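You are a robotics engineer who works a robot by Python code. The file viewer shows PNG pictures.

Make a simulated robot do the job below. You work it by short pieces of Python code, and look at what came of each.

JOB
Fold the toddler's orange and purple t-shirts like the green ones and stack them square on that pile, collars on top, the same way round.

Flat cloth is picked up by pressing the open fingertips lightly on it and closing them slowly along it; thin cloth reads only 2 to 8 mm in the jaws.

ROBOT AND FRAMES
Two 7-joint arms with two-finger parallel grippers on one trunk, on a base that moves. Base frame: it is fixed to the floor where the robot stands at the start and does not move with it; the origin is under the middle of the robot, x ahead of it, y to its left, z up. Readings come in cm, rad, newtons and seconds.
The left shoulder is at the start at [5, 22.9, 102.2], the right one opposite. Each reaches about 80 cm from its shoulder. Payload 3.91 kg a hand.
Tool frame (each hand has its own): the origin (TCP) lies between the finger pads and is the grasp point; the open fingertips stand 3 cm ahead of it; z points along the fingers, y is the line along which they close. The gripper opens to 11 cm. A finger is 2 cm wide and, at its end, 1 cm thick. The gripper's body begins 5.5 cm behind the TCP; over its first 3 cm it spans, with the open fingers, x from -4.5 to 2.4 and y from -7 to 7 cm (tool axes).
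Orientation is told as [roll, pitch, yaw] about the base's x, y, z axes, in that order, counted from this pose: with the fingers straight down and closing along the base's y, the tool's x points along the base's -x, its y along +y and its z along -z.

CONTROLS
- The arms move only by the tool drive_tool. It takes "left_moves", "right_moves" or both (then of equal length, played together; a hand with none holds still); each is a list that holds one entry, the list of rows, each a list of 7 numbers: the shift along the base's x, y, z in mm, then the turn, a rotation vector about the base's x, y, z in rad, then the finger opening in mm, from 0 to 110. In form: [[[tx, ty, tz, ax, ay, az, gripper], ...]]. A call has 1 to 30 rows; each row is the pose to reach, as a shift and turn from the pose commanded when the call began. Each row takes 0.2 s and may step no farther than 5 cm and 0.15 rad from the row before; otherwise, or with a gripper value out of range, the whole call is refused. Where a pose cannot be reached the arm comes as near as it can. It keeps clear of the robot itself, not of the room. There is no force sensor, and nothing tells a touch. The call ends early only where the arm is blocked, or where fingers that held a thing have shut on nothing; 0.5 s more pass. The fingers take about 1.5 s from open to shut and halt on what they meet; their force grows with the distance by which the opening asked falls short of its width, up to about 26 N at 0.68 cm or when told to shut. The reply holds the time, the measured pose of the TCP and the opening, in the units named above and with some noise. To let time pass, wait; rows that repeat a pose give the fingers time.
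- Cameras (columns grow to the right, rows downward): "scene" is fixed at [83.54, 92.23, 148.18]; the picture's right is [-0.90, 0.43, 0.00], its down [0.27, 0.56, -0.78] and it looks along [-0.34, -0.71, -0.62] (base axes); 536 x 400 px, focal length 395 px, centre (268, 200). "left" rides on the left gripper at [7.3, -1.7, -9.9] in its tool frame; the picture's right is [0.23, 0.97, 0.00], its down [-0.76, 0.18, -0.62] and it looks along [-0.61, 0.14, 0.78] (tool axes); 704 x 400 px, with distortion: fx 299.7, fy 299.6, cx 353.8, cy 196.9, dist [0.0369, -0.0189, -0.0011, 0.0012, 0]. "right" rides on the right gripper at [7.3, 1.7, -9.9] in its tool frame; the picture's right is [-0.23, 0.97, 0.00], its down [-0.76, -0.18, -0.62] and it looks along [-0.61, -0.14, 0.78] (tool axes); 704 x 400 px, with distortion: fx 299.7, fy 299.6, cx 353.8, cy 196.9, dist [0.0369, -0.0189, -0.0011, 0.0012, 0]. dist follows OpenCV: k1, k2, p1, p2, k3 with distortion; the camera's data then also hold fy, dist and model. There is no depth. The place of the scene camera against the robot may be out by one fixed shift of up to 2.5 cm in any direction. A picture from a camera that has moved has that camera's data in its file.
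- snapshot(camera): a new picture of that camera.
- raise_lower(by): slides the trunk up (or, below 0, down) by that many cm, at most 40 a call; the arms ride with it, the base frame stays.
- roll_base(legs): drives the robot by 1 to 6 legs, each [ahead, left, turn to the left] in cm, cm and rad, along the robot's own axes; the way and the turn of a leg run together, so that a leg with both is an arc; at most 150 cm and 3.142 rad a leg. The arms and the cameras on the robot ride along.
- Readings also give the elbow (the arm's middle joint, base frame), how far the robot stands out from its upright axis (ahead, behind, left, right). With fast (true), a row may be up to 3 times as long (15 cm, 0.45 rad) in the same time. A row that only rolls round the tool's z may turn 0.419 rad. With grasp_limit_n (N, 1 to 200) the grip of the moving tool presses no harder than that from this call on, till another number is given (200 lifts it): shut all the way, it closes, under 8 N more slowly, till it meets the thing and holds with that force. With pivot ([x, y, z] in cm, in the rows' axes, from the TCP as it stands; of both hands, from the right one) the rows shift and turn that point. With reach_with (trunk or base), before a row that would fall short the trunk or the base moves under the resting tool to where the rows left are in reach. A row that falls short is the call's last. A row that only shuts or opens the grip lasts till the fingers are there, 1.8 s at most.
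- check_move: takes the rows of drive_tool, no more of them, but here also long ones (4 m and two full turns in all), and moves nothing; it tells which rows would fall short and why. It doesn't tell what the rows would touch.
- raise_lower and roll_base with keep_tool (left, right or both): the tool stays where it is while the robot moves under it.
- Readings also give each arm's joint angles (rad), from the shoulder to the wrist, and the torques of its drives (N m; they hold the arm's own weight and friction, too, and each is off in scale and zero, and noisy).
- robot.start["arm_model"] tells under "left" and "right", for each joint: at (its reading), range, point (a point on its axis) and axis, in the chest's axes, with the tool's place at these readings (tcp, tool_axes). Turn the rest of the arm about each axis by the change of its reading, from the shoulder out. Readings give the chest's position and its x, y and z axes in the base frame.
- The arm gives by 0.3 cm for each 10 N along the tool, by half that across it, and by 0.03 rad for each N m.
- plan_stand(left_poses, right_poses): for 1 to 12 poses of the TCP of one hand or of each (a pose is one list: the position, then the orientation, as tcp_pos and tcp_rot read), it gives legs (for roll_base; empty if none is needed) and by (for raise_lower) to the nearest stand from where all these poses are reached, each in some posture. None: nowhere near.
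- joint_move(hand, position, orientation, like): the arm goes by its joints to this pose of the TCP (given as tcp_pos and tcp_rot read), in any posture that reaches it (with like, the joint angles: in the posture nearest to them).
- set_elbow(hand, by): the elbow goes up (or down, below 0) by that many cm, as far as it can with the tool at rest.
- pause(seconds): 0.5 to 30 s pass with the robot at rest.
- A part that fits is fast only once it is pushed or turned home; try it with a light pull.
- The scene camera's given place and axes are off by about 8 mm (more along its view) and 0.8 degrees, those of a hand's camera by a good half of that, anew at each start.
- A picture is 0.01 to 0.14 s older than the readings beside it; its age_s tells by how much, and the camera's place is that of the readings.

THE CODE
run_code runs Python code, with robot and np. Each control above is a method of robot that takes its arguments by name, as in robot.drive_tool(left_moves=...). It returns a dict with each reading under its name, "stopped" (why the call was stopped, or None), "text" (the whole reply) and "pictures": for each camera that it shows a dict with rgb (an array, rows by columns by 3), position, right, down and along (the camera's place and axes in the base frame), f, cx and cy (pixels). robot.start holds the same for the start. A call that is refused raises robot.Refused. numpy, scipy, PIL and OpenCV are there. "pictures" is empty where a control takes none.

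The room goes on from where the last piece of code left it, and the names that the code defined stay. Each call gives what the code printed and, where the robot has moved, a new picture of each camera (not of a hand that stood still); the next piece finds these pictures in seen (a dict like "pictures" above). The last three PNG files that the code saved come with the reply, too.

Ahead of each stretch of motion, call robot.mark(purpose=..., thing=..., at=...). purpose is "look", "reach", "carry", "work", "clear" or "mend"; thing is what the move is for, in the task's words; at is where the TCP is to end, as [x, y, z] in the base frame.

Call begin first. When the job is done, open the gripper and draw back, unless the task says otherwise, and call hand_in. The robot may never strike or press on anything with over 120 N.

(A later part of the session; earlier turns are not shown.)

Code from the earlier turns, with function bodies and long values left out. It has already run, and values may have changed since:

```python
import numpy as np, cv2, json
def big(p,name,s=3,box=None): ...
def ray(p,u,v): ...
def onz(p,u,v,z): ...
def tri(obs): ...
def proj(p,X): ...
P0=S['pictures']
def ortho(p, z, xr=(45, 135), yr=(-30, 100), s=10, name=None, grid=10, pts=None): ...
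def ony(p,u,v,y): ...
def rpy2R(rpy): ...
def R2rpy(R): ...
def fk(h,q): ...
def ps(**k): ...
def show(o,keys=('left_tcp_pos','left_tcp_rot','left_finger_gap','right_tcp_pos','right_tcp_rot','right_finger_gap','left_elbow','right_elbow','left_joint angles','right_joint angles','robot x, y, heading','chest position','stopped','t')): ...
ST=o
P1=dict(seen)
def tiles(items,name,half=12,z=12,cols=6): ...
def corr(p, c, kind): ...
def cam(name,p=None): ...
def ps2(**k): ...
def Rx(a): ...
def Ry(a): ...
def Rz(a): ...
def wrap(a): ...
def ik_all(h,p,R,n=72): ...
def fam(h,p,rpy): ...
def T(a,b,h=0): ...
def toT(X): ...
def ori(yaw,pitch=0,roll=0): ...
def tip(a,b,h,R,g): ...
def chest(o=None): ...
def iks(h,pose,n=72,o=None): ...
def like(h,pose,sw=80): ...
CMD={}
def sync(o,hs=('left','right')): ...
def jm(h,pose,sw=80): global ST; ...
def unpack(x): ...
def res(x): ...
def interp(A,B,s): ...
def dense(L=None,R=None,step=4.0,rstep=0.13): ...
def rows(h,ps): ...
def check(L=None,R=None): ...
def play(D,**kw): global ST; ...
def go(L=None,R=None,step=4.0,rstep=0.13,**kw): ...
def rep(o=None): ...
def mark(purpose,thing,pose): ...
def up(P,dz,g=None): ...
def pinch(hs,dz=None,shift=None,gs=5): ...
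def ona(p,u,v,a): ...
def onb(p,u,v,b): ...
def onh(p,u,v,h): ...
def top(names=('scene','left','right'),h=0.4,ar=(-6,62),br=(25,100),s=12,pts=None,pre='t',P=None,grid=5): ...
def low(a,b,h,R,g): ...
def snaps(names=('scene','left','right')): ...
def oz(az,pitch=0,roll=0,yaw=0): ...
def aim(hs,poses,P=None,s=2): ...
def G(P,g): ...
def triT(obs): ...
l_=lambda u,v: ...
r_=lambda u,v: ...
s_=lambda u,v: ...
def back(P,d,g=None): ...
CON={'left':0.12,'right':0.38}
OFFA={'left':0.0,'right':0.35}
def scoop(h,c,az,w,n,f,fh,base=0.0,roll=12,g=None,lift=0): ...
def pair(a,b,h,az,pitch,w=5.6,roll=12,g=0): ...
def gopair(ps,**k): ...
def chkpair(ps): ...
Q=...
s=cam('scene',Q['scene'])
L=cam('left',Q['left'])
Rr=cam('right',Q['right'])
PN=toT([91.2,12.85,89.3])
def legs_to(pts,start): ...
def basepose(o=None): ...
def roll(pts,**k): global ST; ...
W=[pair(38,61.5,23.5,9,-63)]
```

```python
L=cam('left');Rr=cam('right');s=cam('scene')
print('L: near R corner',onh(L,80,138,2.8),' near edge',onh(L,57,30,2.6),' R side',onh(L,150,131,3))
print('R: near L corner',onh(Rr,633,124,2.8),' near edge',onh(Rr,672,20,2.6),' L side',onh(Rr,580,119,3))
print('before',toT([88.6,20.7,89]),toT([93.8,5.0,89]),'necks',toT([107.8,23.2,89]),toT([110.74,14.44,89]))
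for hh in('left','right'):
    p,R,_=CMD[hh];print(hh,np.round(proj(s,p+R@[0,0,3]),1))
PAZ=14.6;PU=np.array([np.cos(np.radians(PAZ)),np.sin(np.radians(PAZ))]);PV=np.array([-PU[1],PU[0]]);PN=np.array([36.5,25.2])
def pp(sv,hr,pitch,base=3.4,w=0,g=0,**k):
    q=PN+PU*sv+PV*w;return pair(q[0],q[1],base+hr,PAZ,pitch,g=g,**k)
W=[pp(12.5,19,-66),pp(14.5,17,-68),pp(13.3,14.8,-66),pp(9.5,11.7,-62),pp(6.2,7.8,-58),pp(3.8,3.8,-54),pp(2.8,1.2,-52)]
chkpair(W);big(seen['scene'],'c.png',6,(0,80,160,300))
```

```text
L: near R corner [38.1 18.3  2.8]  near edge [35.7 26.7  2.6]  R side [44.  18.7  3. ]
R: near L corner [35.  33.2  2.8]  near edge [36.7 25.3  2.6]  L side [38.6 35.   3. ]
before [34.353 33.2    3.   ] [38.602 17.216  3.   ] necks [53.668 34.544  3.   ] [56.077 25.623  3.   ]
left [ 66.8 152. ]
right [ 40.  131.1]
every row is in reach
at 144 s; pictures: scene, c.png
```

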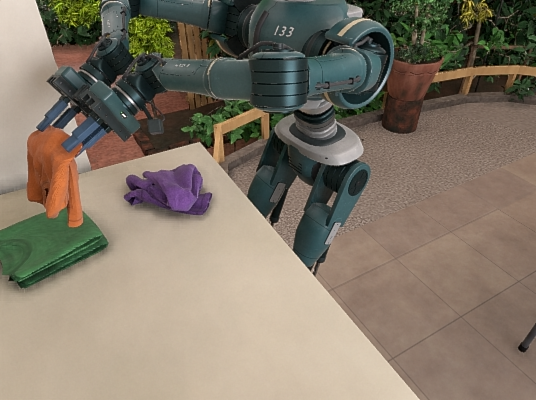

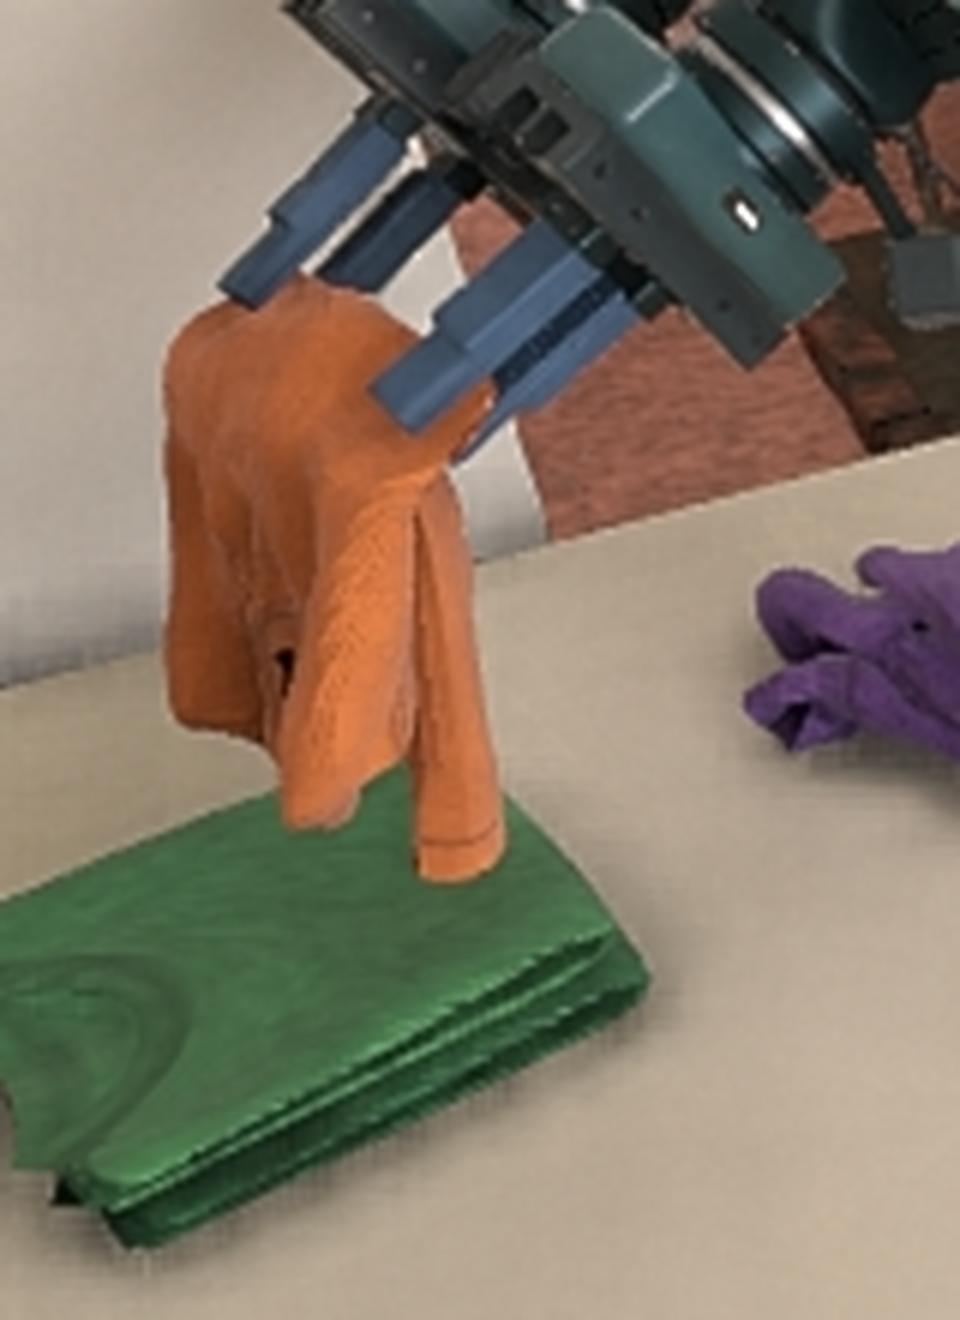

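```python
PN=np.array([36.4,25.3])
W=[pp(12.5,19,-66),pp(14.8,17,-68),pp(13.6,14.8,-66),pp(9.8,11.7,-62)]
mark('carry','folded orange t-shirt onto the green pile',pp(2.8,1.2,-52)[0])
gopair(W,step=[2,1.3,1.3,1.5]);rep()
Q=snaps();big(Q['scene'],'c.png',6,(0,100,160,300))
```

```text
left tip [44.51 33.1  15.22] err [ 0.05 -0.08  0.  ] [0.001 0.002 0.001] gap 0.84 elb [ 7. 52. 34.] q [ 1.63  0.26 -1.89  1.36  0.51 -1.02  0.29] tq [16.13, 0.8, 5.81, -1.56, -0.77, -0.17, -0.06]
right tip [47.74 22.35 15.54] err [0.09 0.01 0.05] [-0.004 -0.005  0.001] gap 0.78 elb [14. -9. 34.] q [ 1.63  0.38 -1.9   1.35  0.53 -0.68  0.1 ] tq [16.27, -0.05, 6.04, -1.04, -0.61, -0.03, -0.06]
t 147.7 chest [30.63, 2.93, 118.6] None
at 148 s; pictures: scene, right, left, c.png
```

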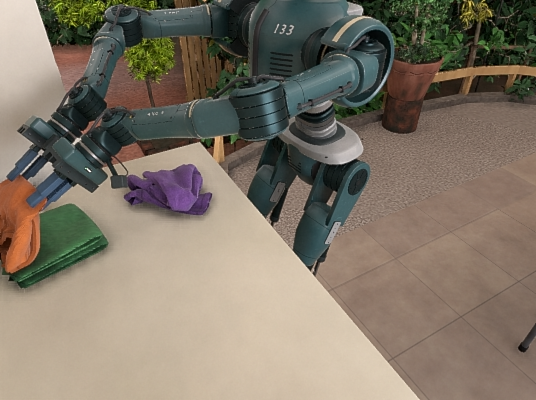

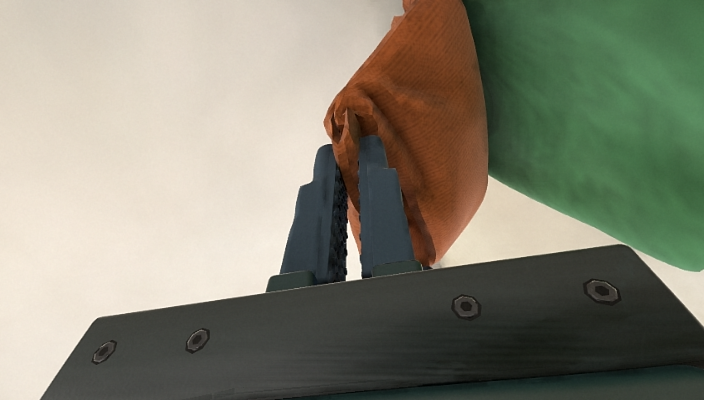

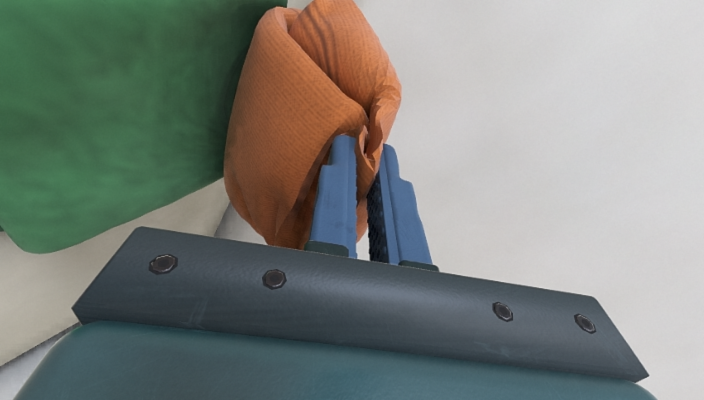

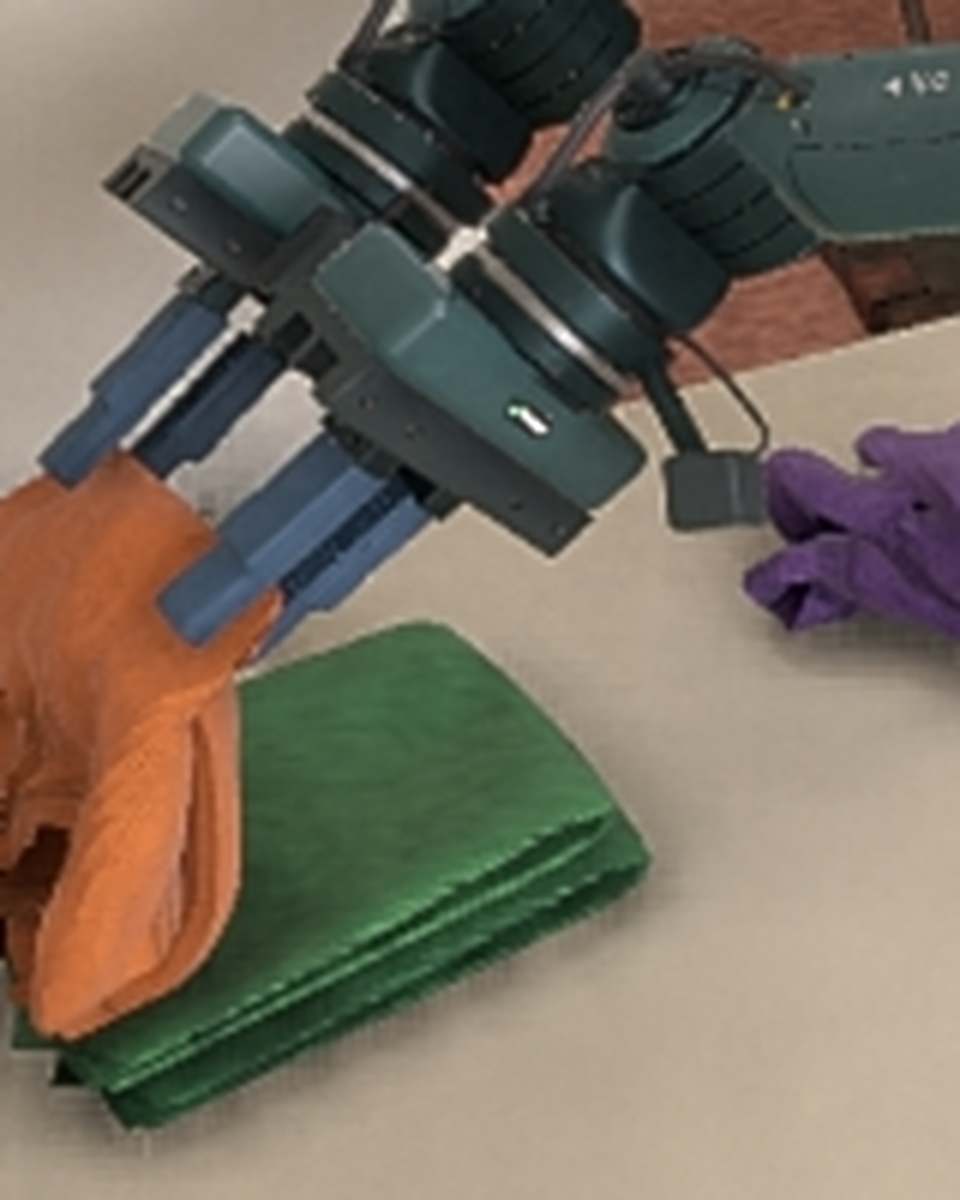

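```python
W=[pp(6.4,7.8,-58),pp(4.0,3.8,-54),pp(3.0,1.4,-52)]
gopair(W,step=[1.5,1.4,1.0]);rep()
Q=snaps();big(Q['scene'],'c.png',7,(0,150,150,300))
s=cam('scene',Q['scene'])
```

```text
left tip [37.87 31.38  5.11] err [-0.03 -0.09  0.17] [ 0.001 -0.007 -0.   ] gap 0.84 elb [ 6. 54. 30.] q [ 1.5   0.3  -1.93  1.52  0.48 -1.05  0.38] tq [12.53, 0.47, 4.64, -0.31, -0.19, -0.22, -0.03]
right tip [41.08 20.68  5.51] err [0.01 0.03 0.31] [ 0.001 -0.005  0.003] gap 0.78 elb [ 13. -12.  30.] q [ 1.51  0.47 -1.94  1.52  0.5  -0.72  0.14] tq [12.76, 0.96, 4.29, -0.55, -0.04, -0.18, -0.06]
t 150.5 chest [30.55, 2.91, 118.59] None
at 151 s; pictures: scene, right, left, c.png
```

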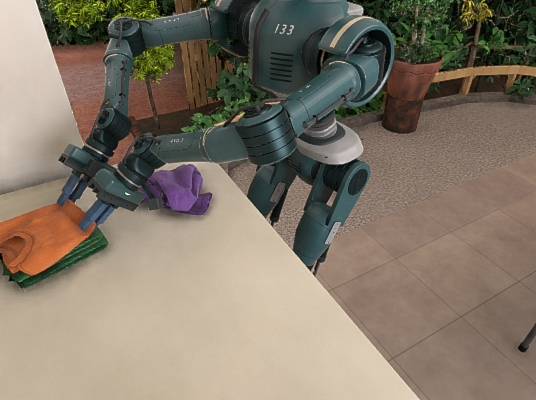

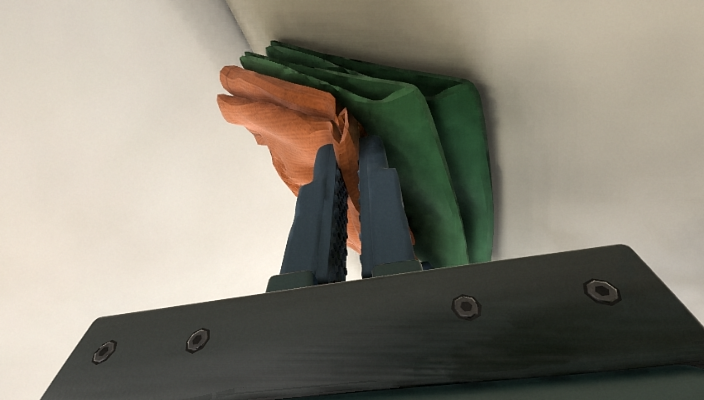

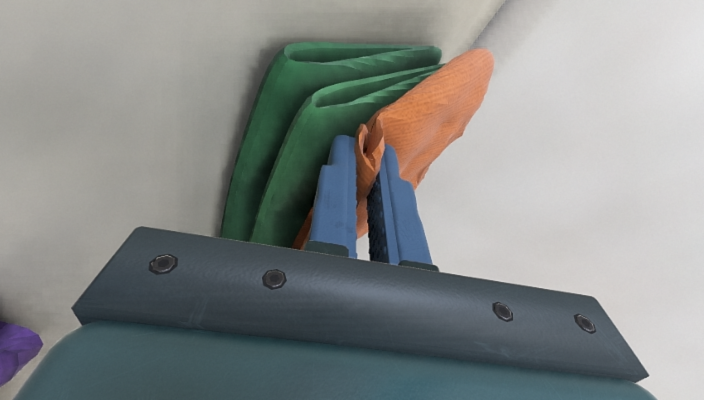

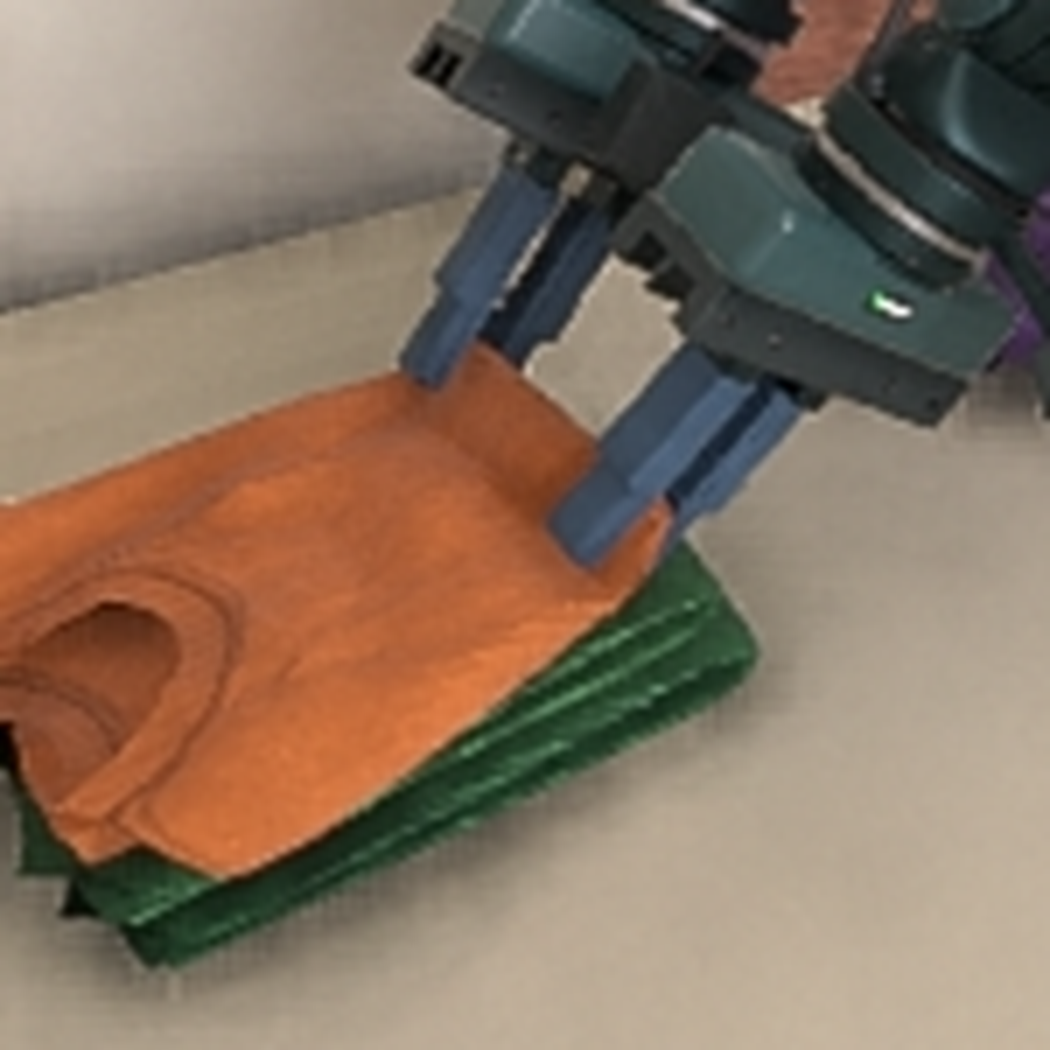

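```python
def opened(P,g0,g1,sgn):
    "open with the near finger still: sgn is the side of tool y on which the far finger sits"
    return (P[0]+P[1][:,1]*sgn*(g1-g0)/20,P[1],g1)
def rel(ps,g0,g1): 
    out=[]
    for P in ps:
        sgn=np.sign(P[1][2,1]);out.append(opened(P,g0,g1,sgn))
    return out
A0=pp(3.0,1.8,-52)
W=[rel(A0,8,16),rel(A0,8,26),rel(A0,8,26),rel(pp(0,1.9,-52),8,26),rel(pp(-2.5,3.0,-50),8,26),rel(pp(-4.5,9,-42),8,30)]
VL=tip(17,35,24,oz(8,-4,-8,-90),60);VR=tip(21,9,24,oz(8,-4,4,90),60)
W.append([VL,VR])
if chkpair(W):
    mark('clear','orange t-shirt on the pile',VL)
    gopair(W,step=[1,1,1,0.8,1.2,2.5,4]);rep()
    P11=snaps();big(P11['scene'],'c.png',6,(0,140,240,300));top(('left','right'),P=P11,h=4,ar=(0,60),br=(0,48),s=16)
```

```text
every row is in reach
left tip [17.   34.88 24.03] err [ 0.01 -0.12  0.03] [-0.    -0.    -0.002] gap 5.94 elb [-1. 63. 41.] q [ 1.9   0.66 -1.55  1.84  1.87 -1.56 -0.36] tq [11.49, -0.73, 5.83, -1.97, -0.07, 0.15, -0.04]
right tip [21.1   8.95 23.96] err [ 0.08 -0.04 -0.04] [-0.003 -0.006 -0.001] gap 5.99 elb [  7. -20.  45.] q [ 2.12  0.74 -1.84  1.85  1.96 -1.48 -0.52] tq [10.76, -1.43, 5.48, -1.96, -0.12, 0.12, -0.03]
t 155.7 chest [30.63, 2.92, 118.58] None
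at 156 s; pictures: scene, right, left, c.png, tleft.png, tright.png
```

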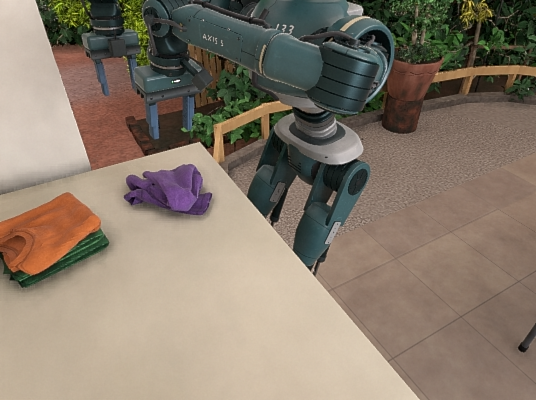

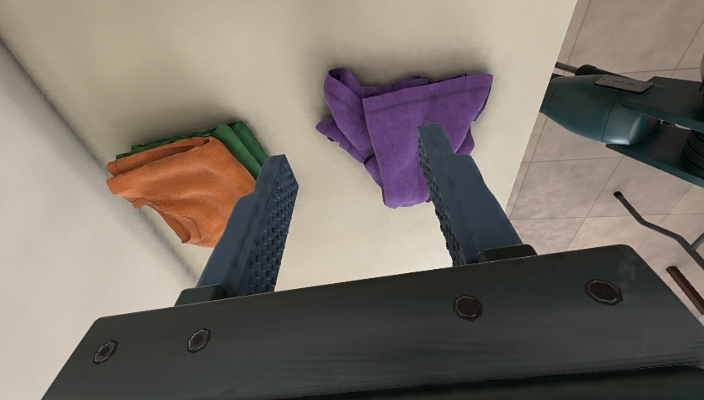

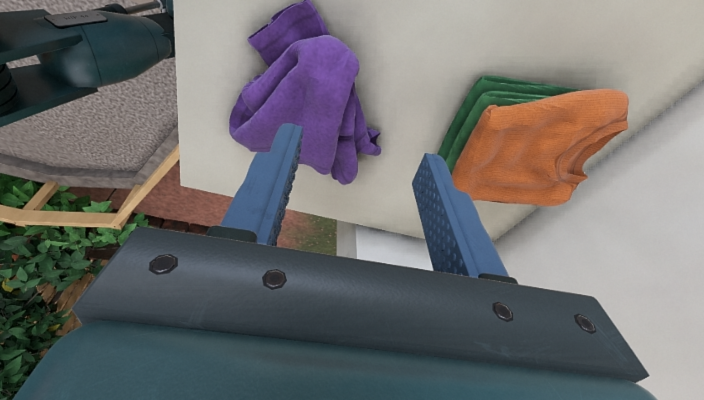

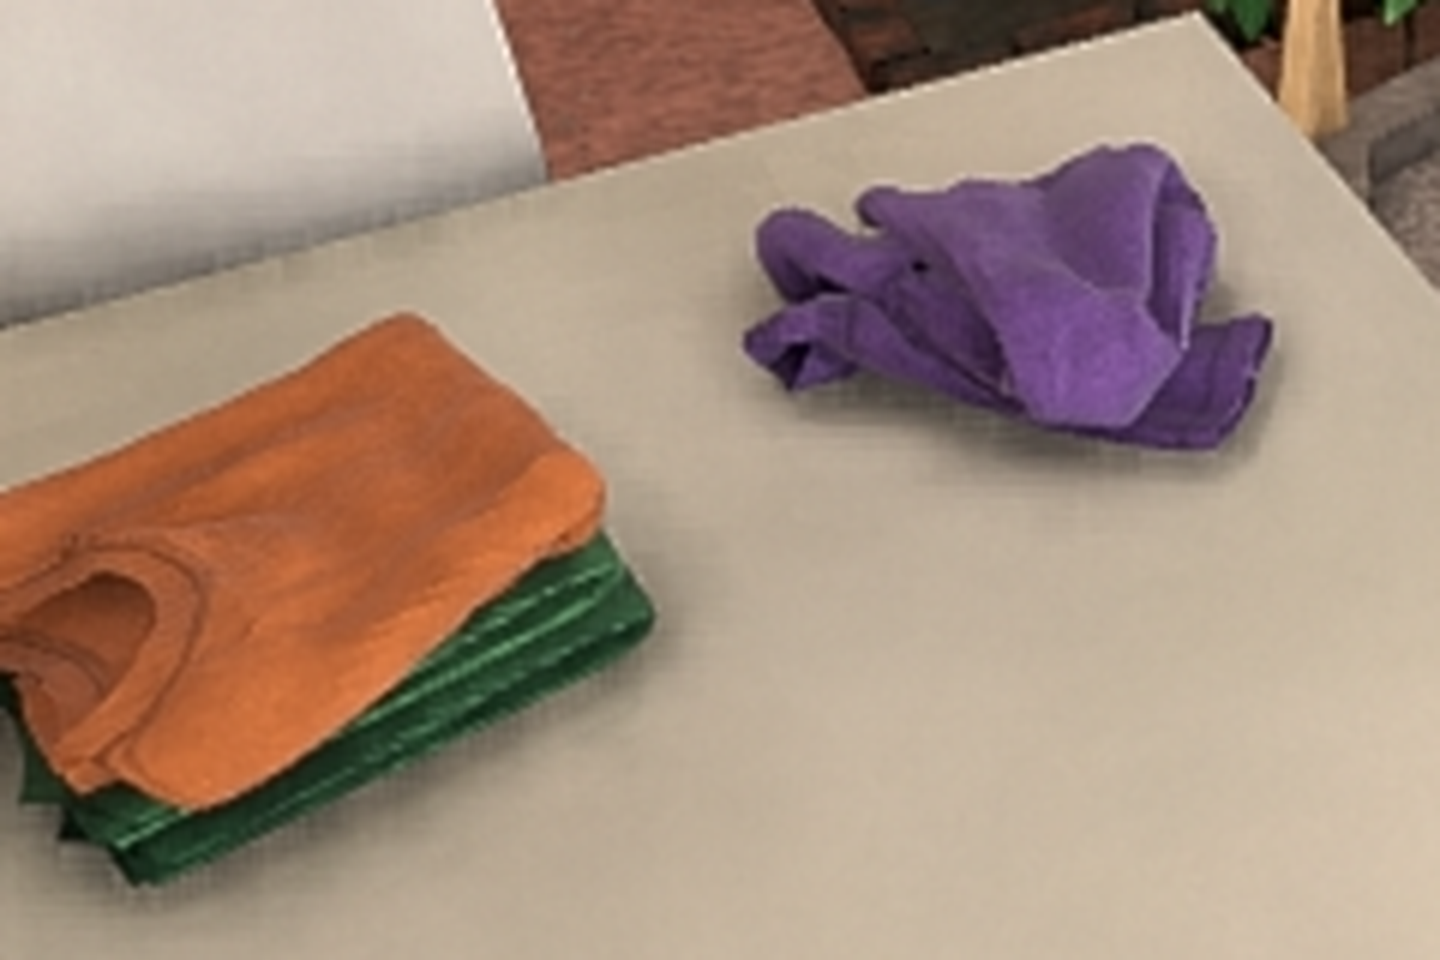

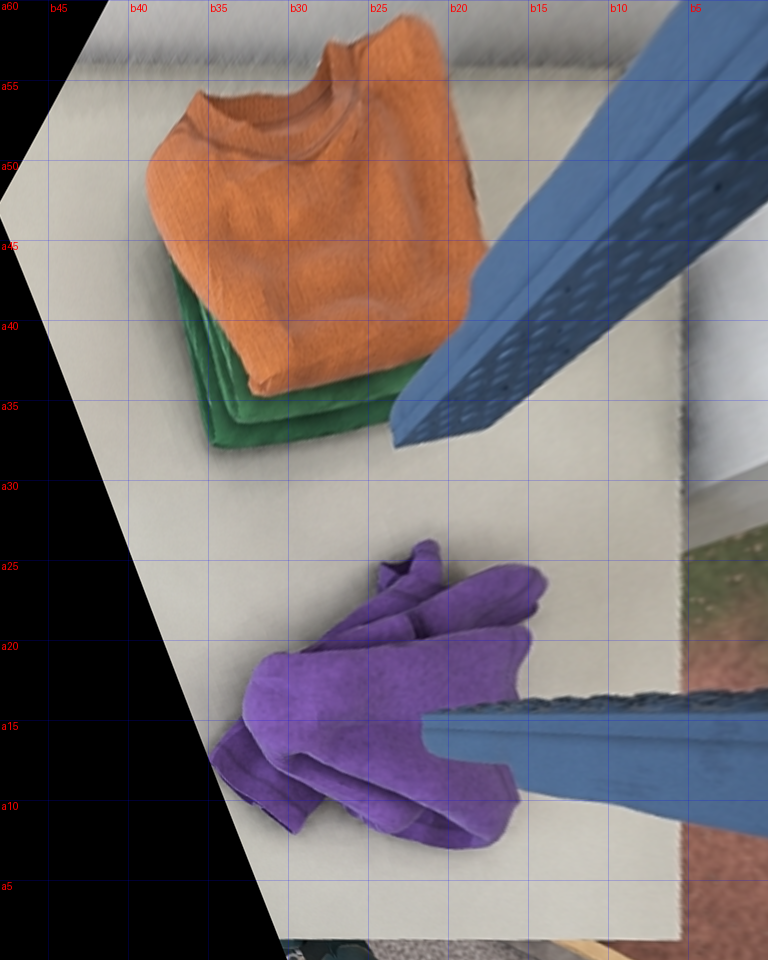

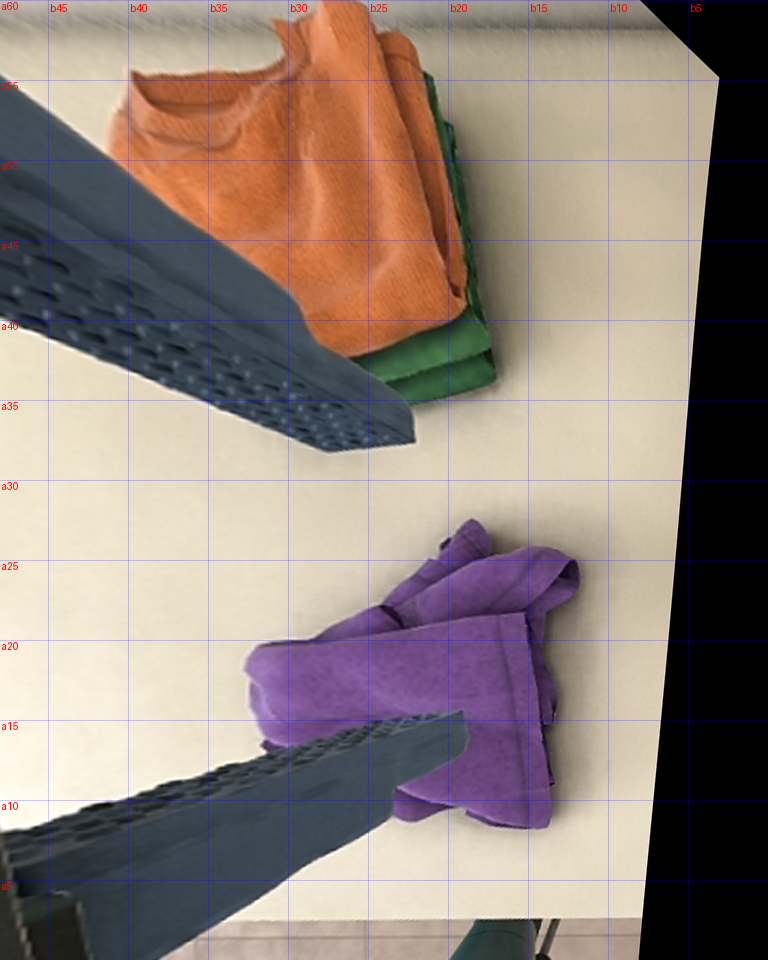

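```python
L=cam('left',P11['left']);Rr=cam('right',P11['right']);s=cam('scene',P11['scene'])
def pile(Xt): d=np.array(Xt[:2])-PN;return np.round([d@PU,d@PV,Xt[2]],1)
for nm,ob in [('neckL',[(L,627,128),(Rr,182,243),(s,14,272)]),('neckR',[(L,587,177),(Rr,137,208)]),('farR',[(L,566,201),(Rr,107,184)]),('nearL',[(L,488,107),(s,100,224)]),('nearR',[(Rr,213,139),(s,68,193)]),('farL',[(L,622,93),(Rr,212,246),(s,33,274)])]:
    X_,e=triT(ob);print(nm,pile(X_),e)
big(P11['left'],'a.png',6,(215,0,400,200));big(P11['right'],'b.png',6,(300,50,510,220));big(P0['right'],'c.png',9,(360,175,495,285))
```

```text
neckL [18.   7.1  5.7] [0.63, 1.1, 1.3]
neckR [18.9 -1.6  6.2] [0.45, 0.45]
farR [19.  -6.5  6.3] [0.4, 0.4]
nearL [-0.1  7.5  5.7] [0.12, 0.12]
nearR [ 0.8 -7.7  6.2] [0.25, 0.25]
farL [15.3 10.3  4.8] [0.46, 0.82, 0.48]
at 156 s; pictures: a.png, b.png, c.png
```

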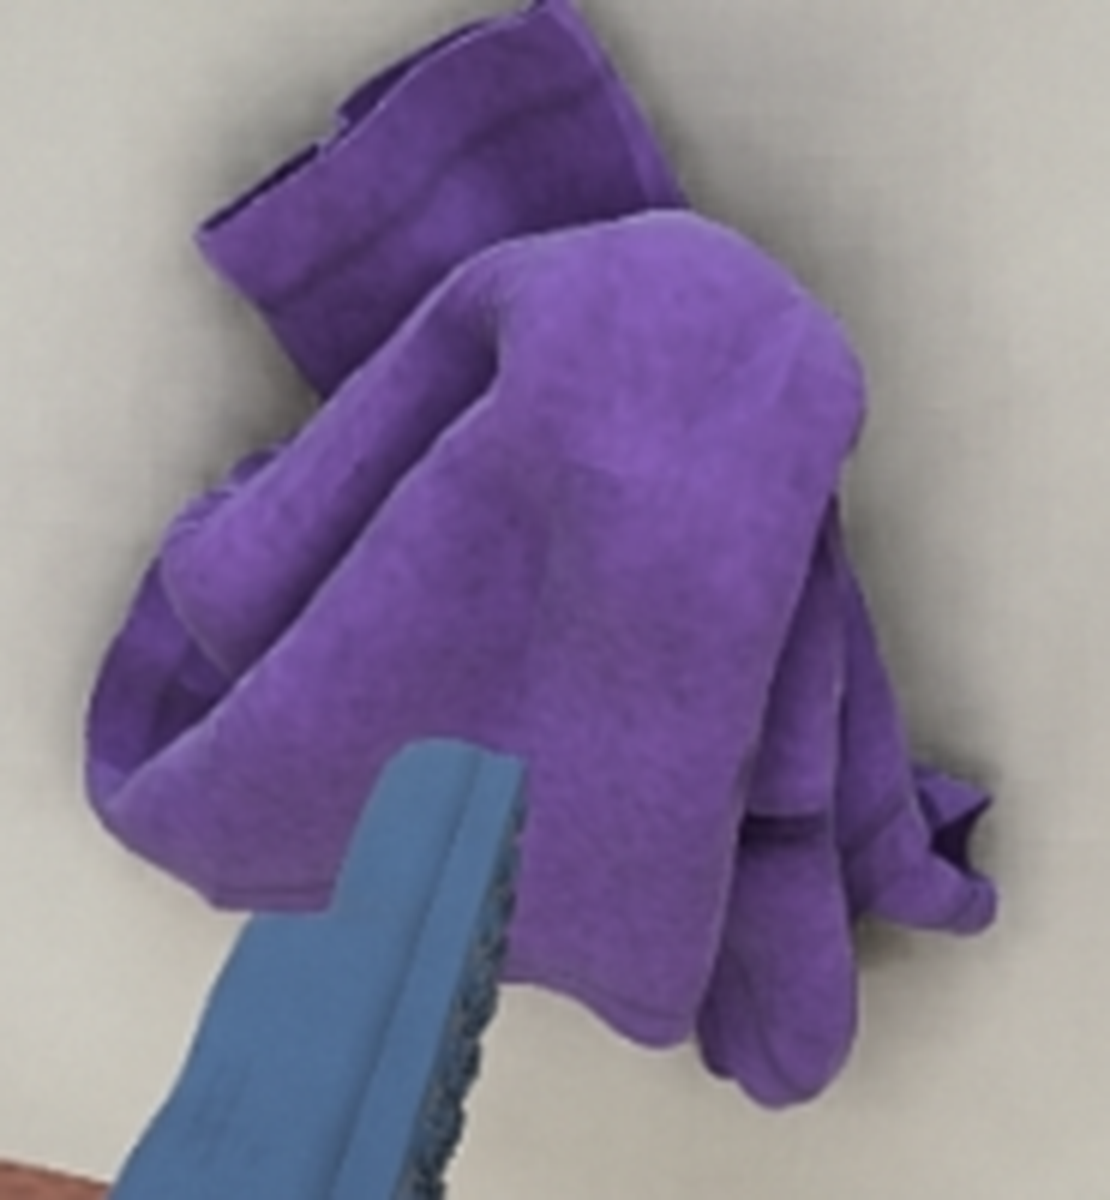

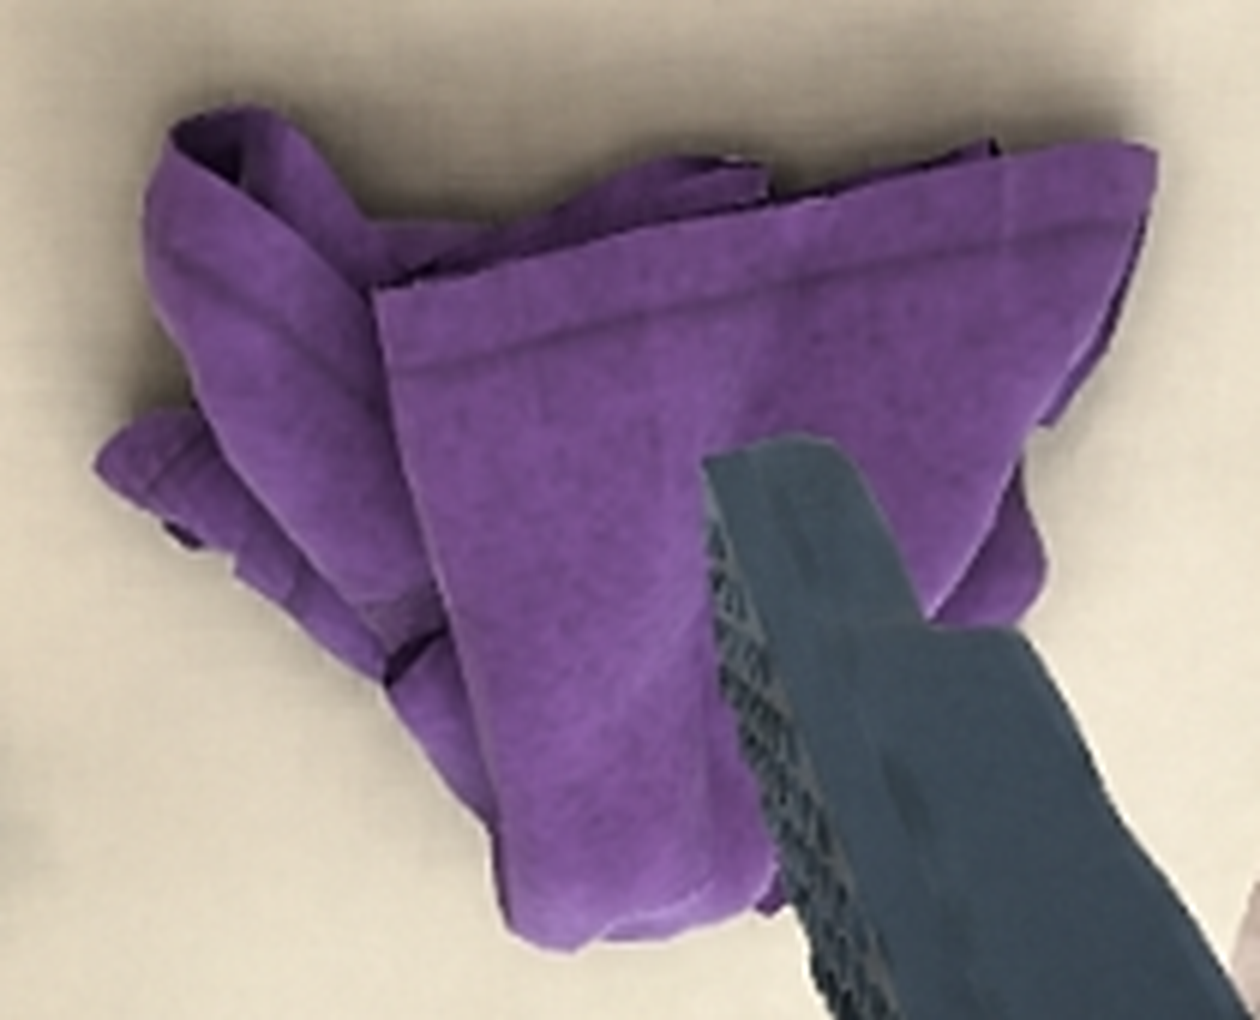

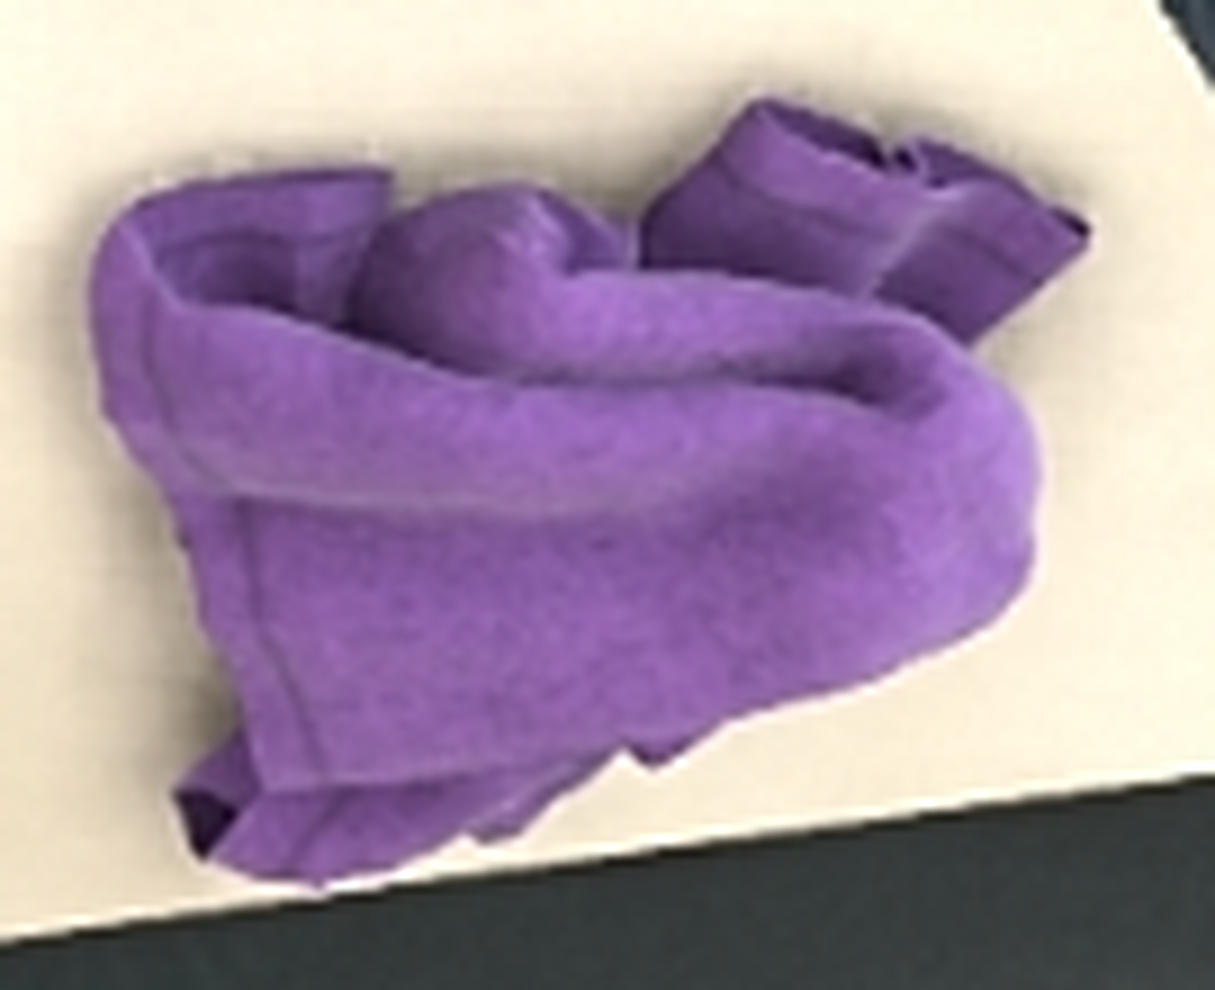

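```python
r0=cam('right',P0['right']);r1c=cam('right',P1['right']);l0=cam('left',P0['left'])
l_=lambda u,v:(L,215+u/6-.5,v/6-.5);r_=lambda u,v:(Rr,300+u/6-.5,50+v/6-.5);s_=lambda u,v:(s,u/6-.5,140+v/6-.5);z_=lambda u,v:(r0,360+u/9-.5,175+v/9-.5)
print('S1 a',triT([s_(1272,318),l_(200,235),z_(765,100)]))
print('S1 b',triT([s_(1215,447),l_(555,0),z_(1088,238)]))
print('S1 notch',triT([s_(1252,375),l_(330,138),z_(900,158)]))
print('S1 root',triT([l_(330,395),z_(645,235)]))
print('S2 top',triT([r_(172,135),z_(205,858)]))
print('S2 low',triT([r_(250,106),z_(175,795)]))
print('S2 sil',triT([r_(150,200),s_(760,235),l_(850,1040)]))
print('hem far',triT([r_(377,290),z_(265,790),s_(865,200),l_(680,1040)]))
print('hem near',triT([r_(1155,152),z_(100,240),l_(215,905)]))
print('H1',triT([r_(1045,425),z_(390,172)]))
print('collar',triT([r_(95,465),s_(745,340),l_(992,915)]))
print('top',triT([r_(560,945),s_(1050,415),l_(790,290)]))
```

```text
S1 a (array([ 7.4, 28. ,  0.9]), [0.3, 0.27, 0.17])
S1 b (array([12.6, 34. ,  0.8]), [0.08, 0.12, 0.18])
S1 notch (array([ 9.5, 30.5,  0.7]), [0.05, 0.17, 0.14])
S1 root (array([10.3, 25.6,  0.3]), [0.35, 0.35])
S2 top (array([25.2, 12.6,  2.4]), [0.16, 0.16])
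S2 low (array([23.8, 12.4,  1.7]), [0.27, 0.27])
S2 sil (array([25.5, 14.2,  2.3]), [0.47, 0.74, 0.81])
hem far (array([21.1, 15. ,  4. ]), [0.62, 0.33, 0.32, 0.32])
hem near (array([ 8.2, 14.3,  1.4]), [0.82, 1.29, 1.75])
H1 (array([ 7.8, 20.9,  0. ]), [0.32, 0.32])
collar (array([27.6, 19.6,  1.8]), [0.54, 0.2, 0.4])
top (array([18. , 32.4,  3.7]), [0.47, 0.37, 0.77])
at 156 s; pictures: none, as the robot has not moved
```

```python
GP=low(9.2,15.8,0.5,oz(0,-8,20,90),56)
if 'every row' in check(None,[back(GP,7),GP,tip(10,18,30,oz(0,-20,15,90),0),tip(10,20,50,oz(0,-45,15,90),0)])['text']:
    mark('reach','hem of the purple t-shirt',GP)
    go(None,[back(GP,8)],step=3.5);rep();Q=aim(('right',),(GP,))
```

```text
every row is in reach
left tip [17.   34.87 24.07] err [ 0.01 -0.13  0.07] [-0.    -0.    -0.002] gap 5.94 elb [-1. 63. 41.] q [ 1.9   0.66 -1.55  1.84  1.86 -1.56 -0.36] tq [11.26, 0.31, 5.47, -1.74, -0.11, 0.22, -0.03]
right tip [ 8.05 13.04  8.66] err [-0.04 -0.06 -0.02] [ 0.005 -0.001 -0.002] gap 5.7 elb [  7. -23.  38.] q [ 1.86  0.89 -2.04  2.48  1.27 -0.96  0.25] tq [7.82, -0.57, 4.4, 0.27, -0.27, 0.21, -0.08]
t 157.5 chest [30.64, 2.91, 118.7] None
at 157 s; pictures: scene, right, aim_right.png
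```

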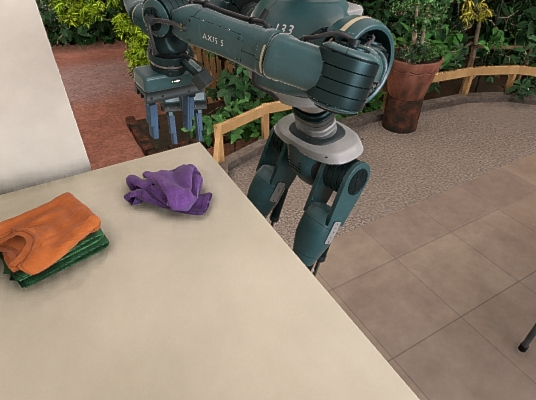

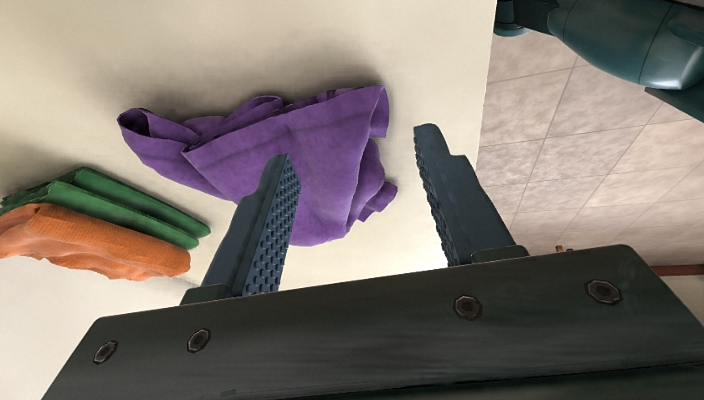

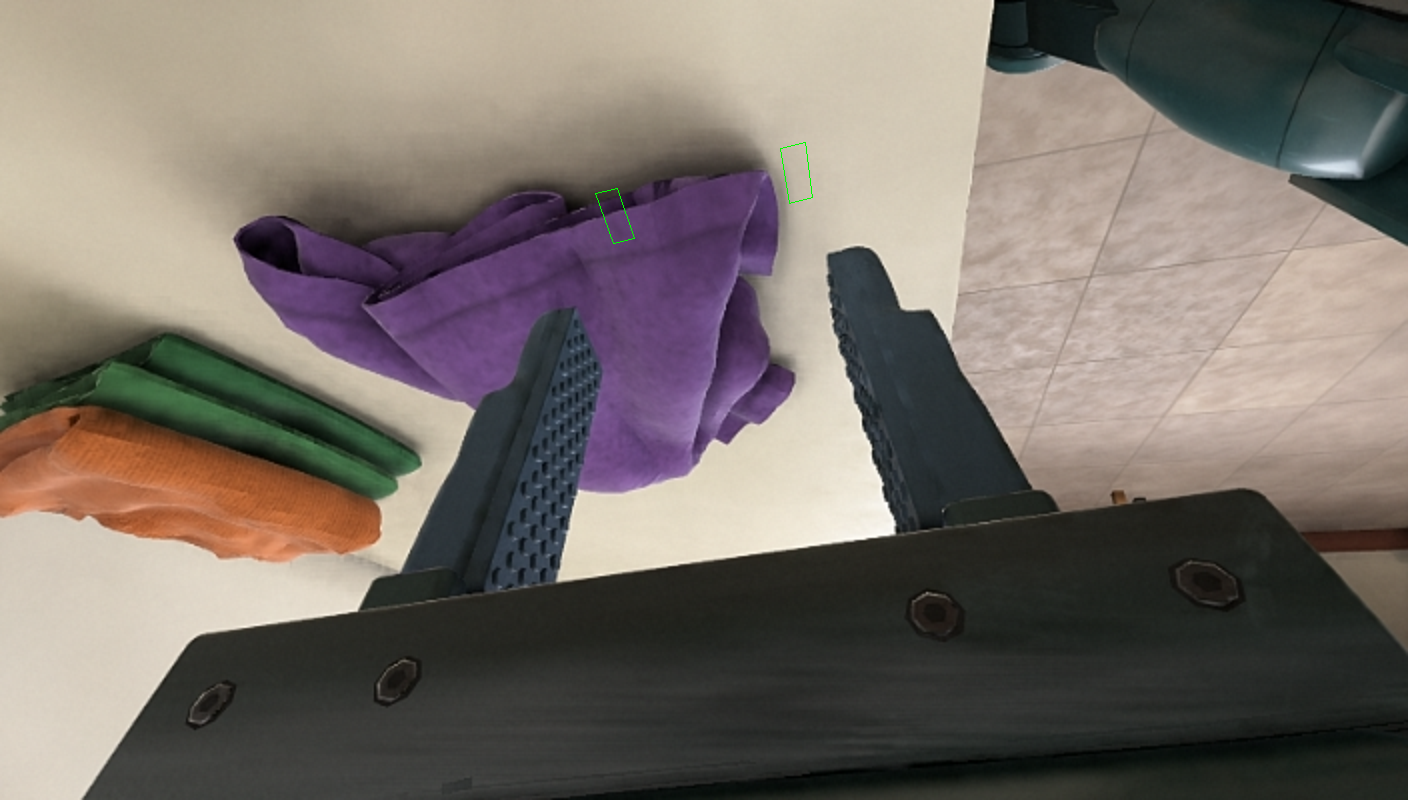

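```python
P12=Q;big(Q['right'],'a.png',5,(105,70,410,260))
R2=cam('right',Q['right']);q_=lambda u,v:(R2,u/2-.5,v/2-.5)
print('far end',triT([q_(366,302),r_(377,290),z_(265,790)]))
print('near bend',triT([q_(768,172),r_(1155,152)]))
print('H1',triT([q_(772,275),r_(1045,425),z_(390,172)]))
print('under piece',triT([q_(562,198),r_(768,165)]))
```

```text
far end (array([21.4, 15. ,  4.2]), [0.24, 0.3, 0.46])
near bend (array([ 7.1, 15.4,  0.9]), [0.24, 0.24])
H1 (array([ 7.8, 20.9,  0.3]), [0.28, 0.29, 0.44])
under piece (array([14.3, 14.9,  1. ]), [0.12, 0.12])
at 157 s; pictures: a.png
```

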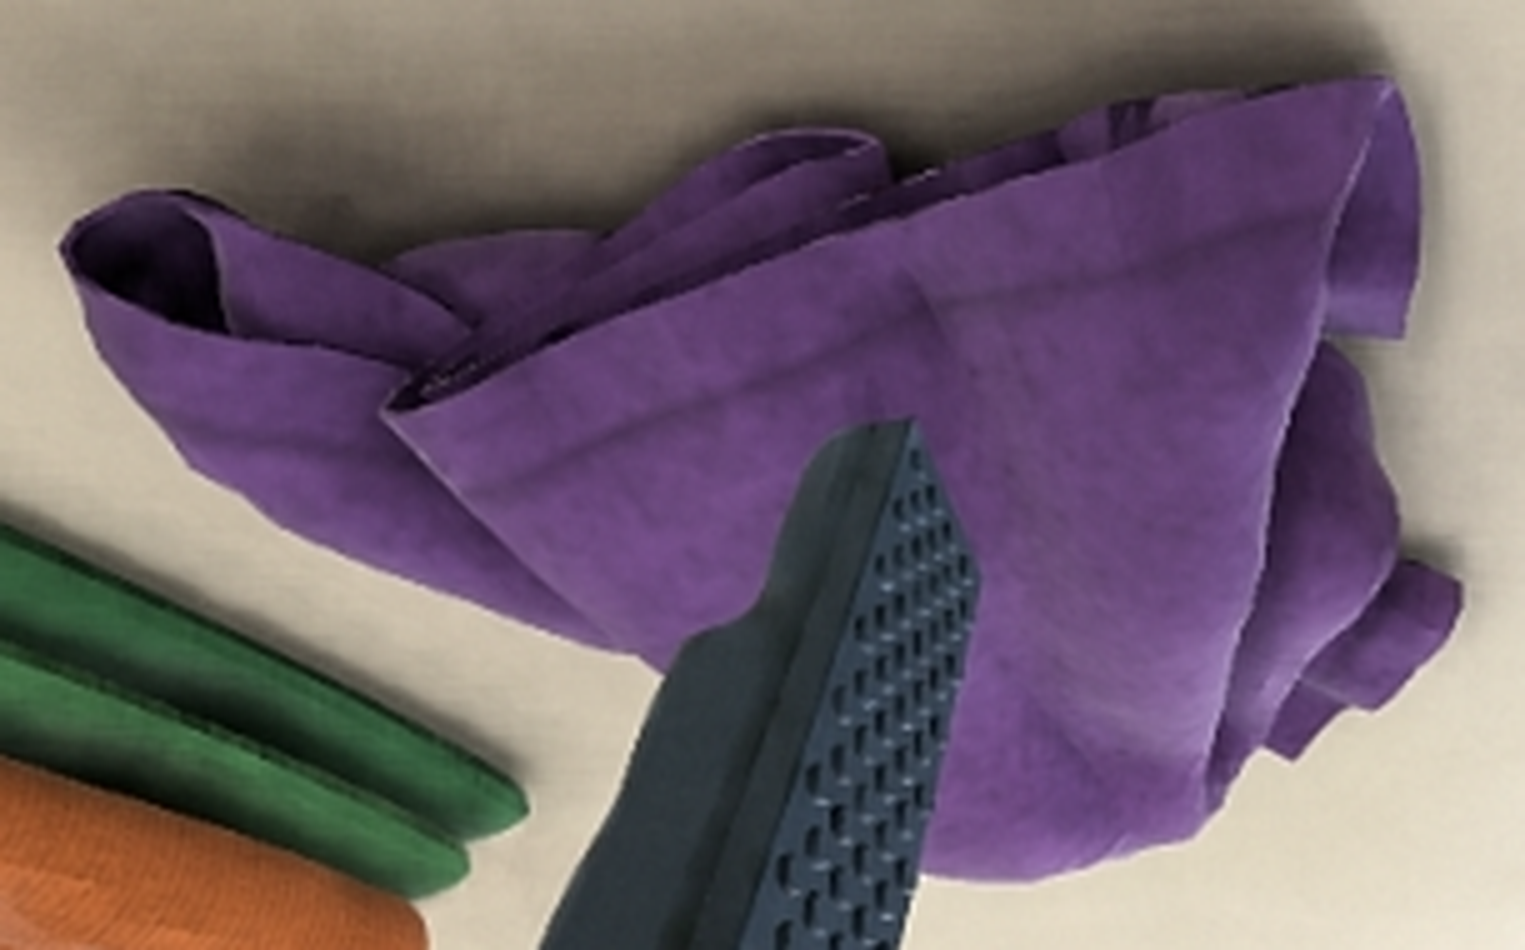

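```python
GP=low(8.3,16.5,0.28,oz(0,-6,20,90),40)
go(None,[back(GP,2),GP],step=[2,0.7]);pinch(['right'],gs=6);rep()
if ST['right_finger_gap']>0.25:
    Rw=[tip(10,19,14,oz(0,-15,18,90),0),tip(11,22,30,oz(0,-30,18,90),0),tip(12,24,48,oz(0,-45,18,90),0)]
    Lw=[tip(15,40,24,oz(6,-6,-18,-90),50),tip(13,45,26,oz(3,-10,-30,-90),50),tip(12,48,28,oz(0,-12,-40,-90),50)]
    if 'every row' in check(Lw,Rw)['text']:
        mark('work','unfurl the purple t-shirt',Rw[-1]);go(Lw,Rw,step=2.6);rep()
```

```text
left tip [16.98 34.87 24.03] err [-0.01 -0.13  0.03] [-0.    -0.    -0.002] gap 5.94 elb [-1. 63. 41.] q [ 1.9   0.66 -1.55  1.84  1.86 -1.56 -0.36] tq [11.9, -0.31, 5.82, -1.98, -0.04, 0.14, -0.06]
right tip [ 8.3  16.44  0.89] err [-0.   -0.07  0.05] [ 0.004 -0.005  0.002] gap 0.62 elb [ 10. -19.  33.] q [ 1.62  0.71 -2.08  2.33  1.01 -0.89  0.36] tq [8.99, -0.48, 3.87, 1.28, -0.13, 0.17, -0.02]
t 162.3 chest [30.63, 2.91, 118.69] None
right hand would fall short: row 3 (row 3: the arm would meet the robot's body; short by 4.1 cm and 0.07 rad; another posture of the arm reaches the last pose; with reach_with the robot looks for a place from which the rows are in reach)
at 163 s; pictures: scene, right
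```

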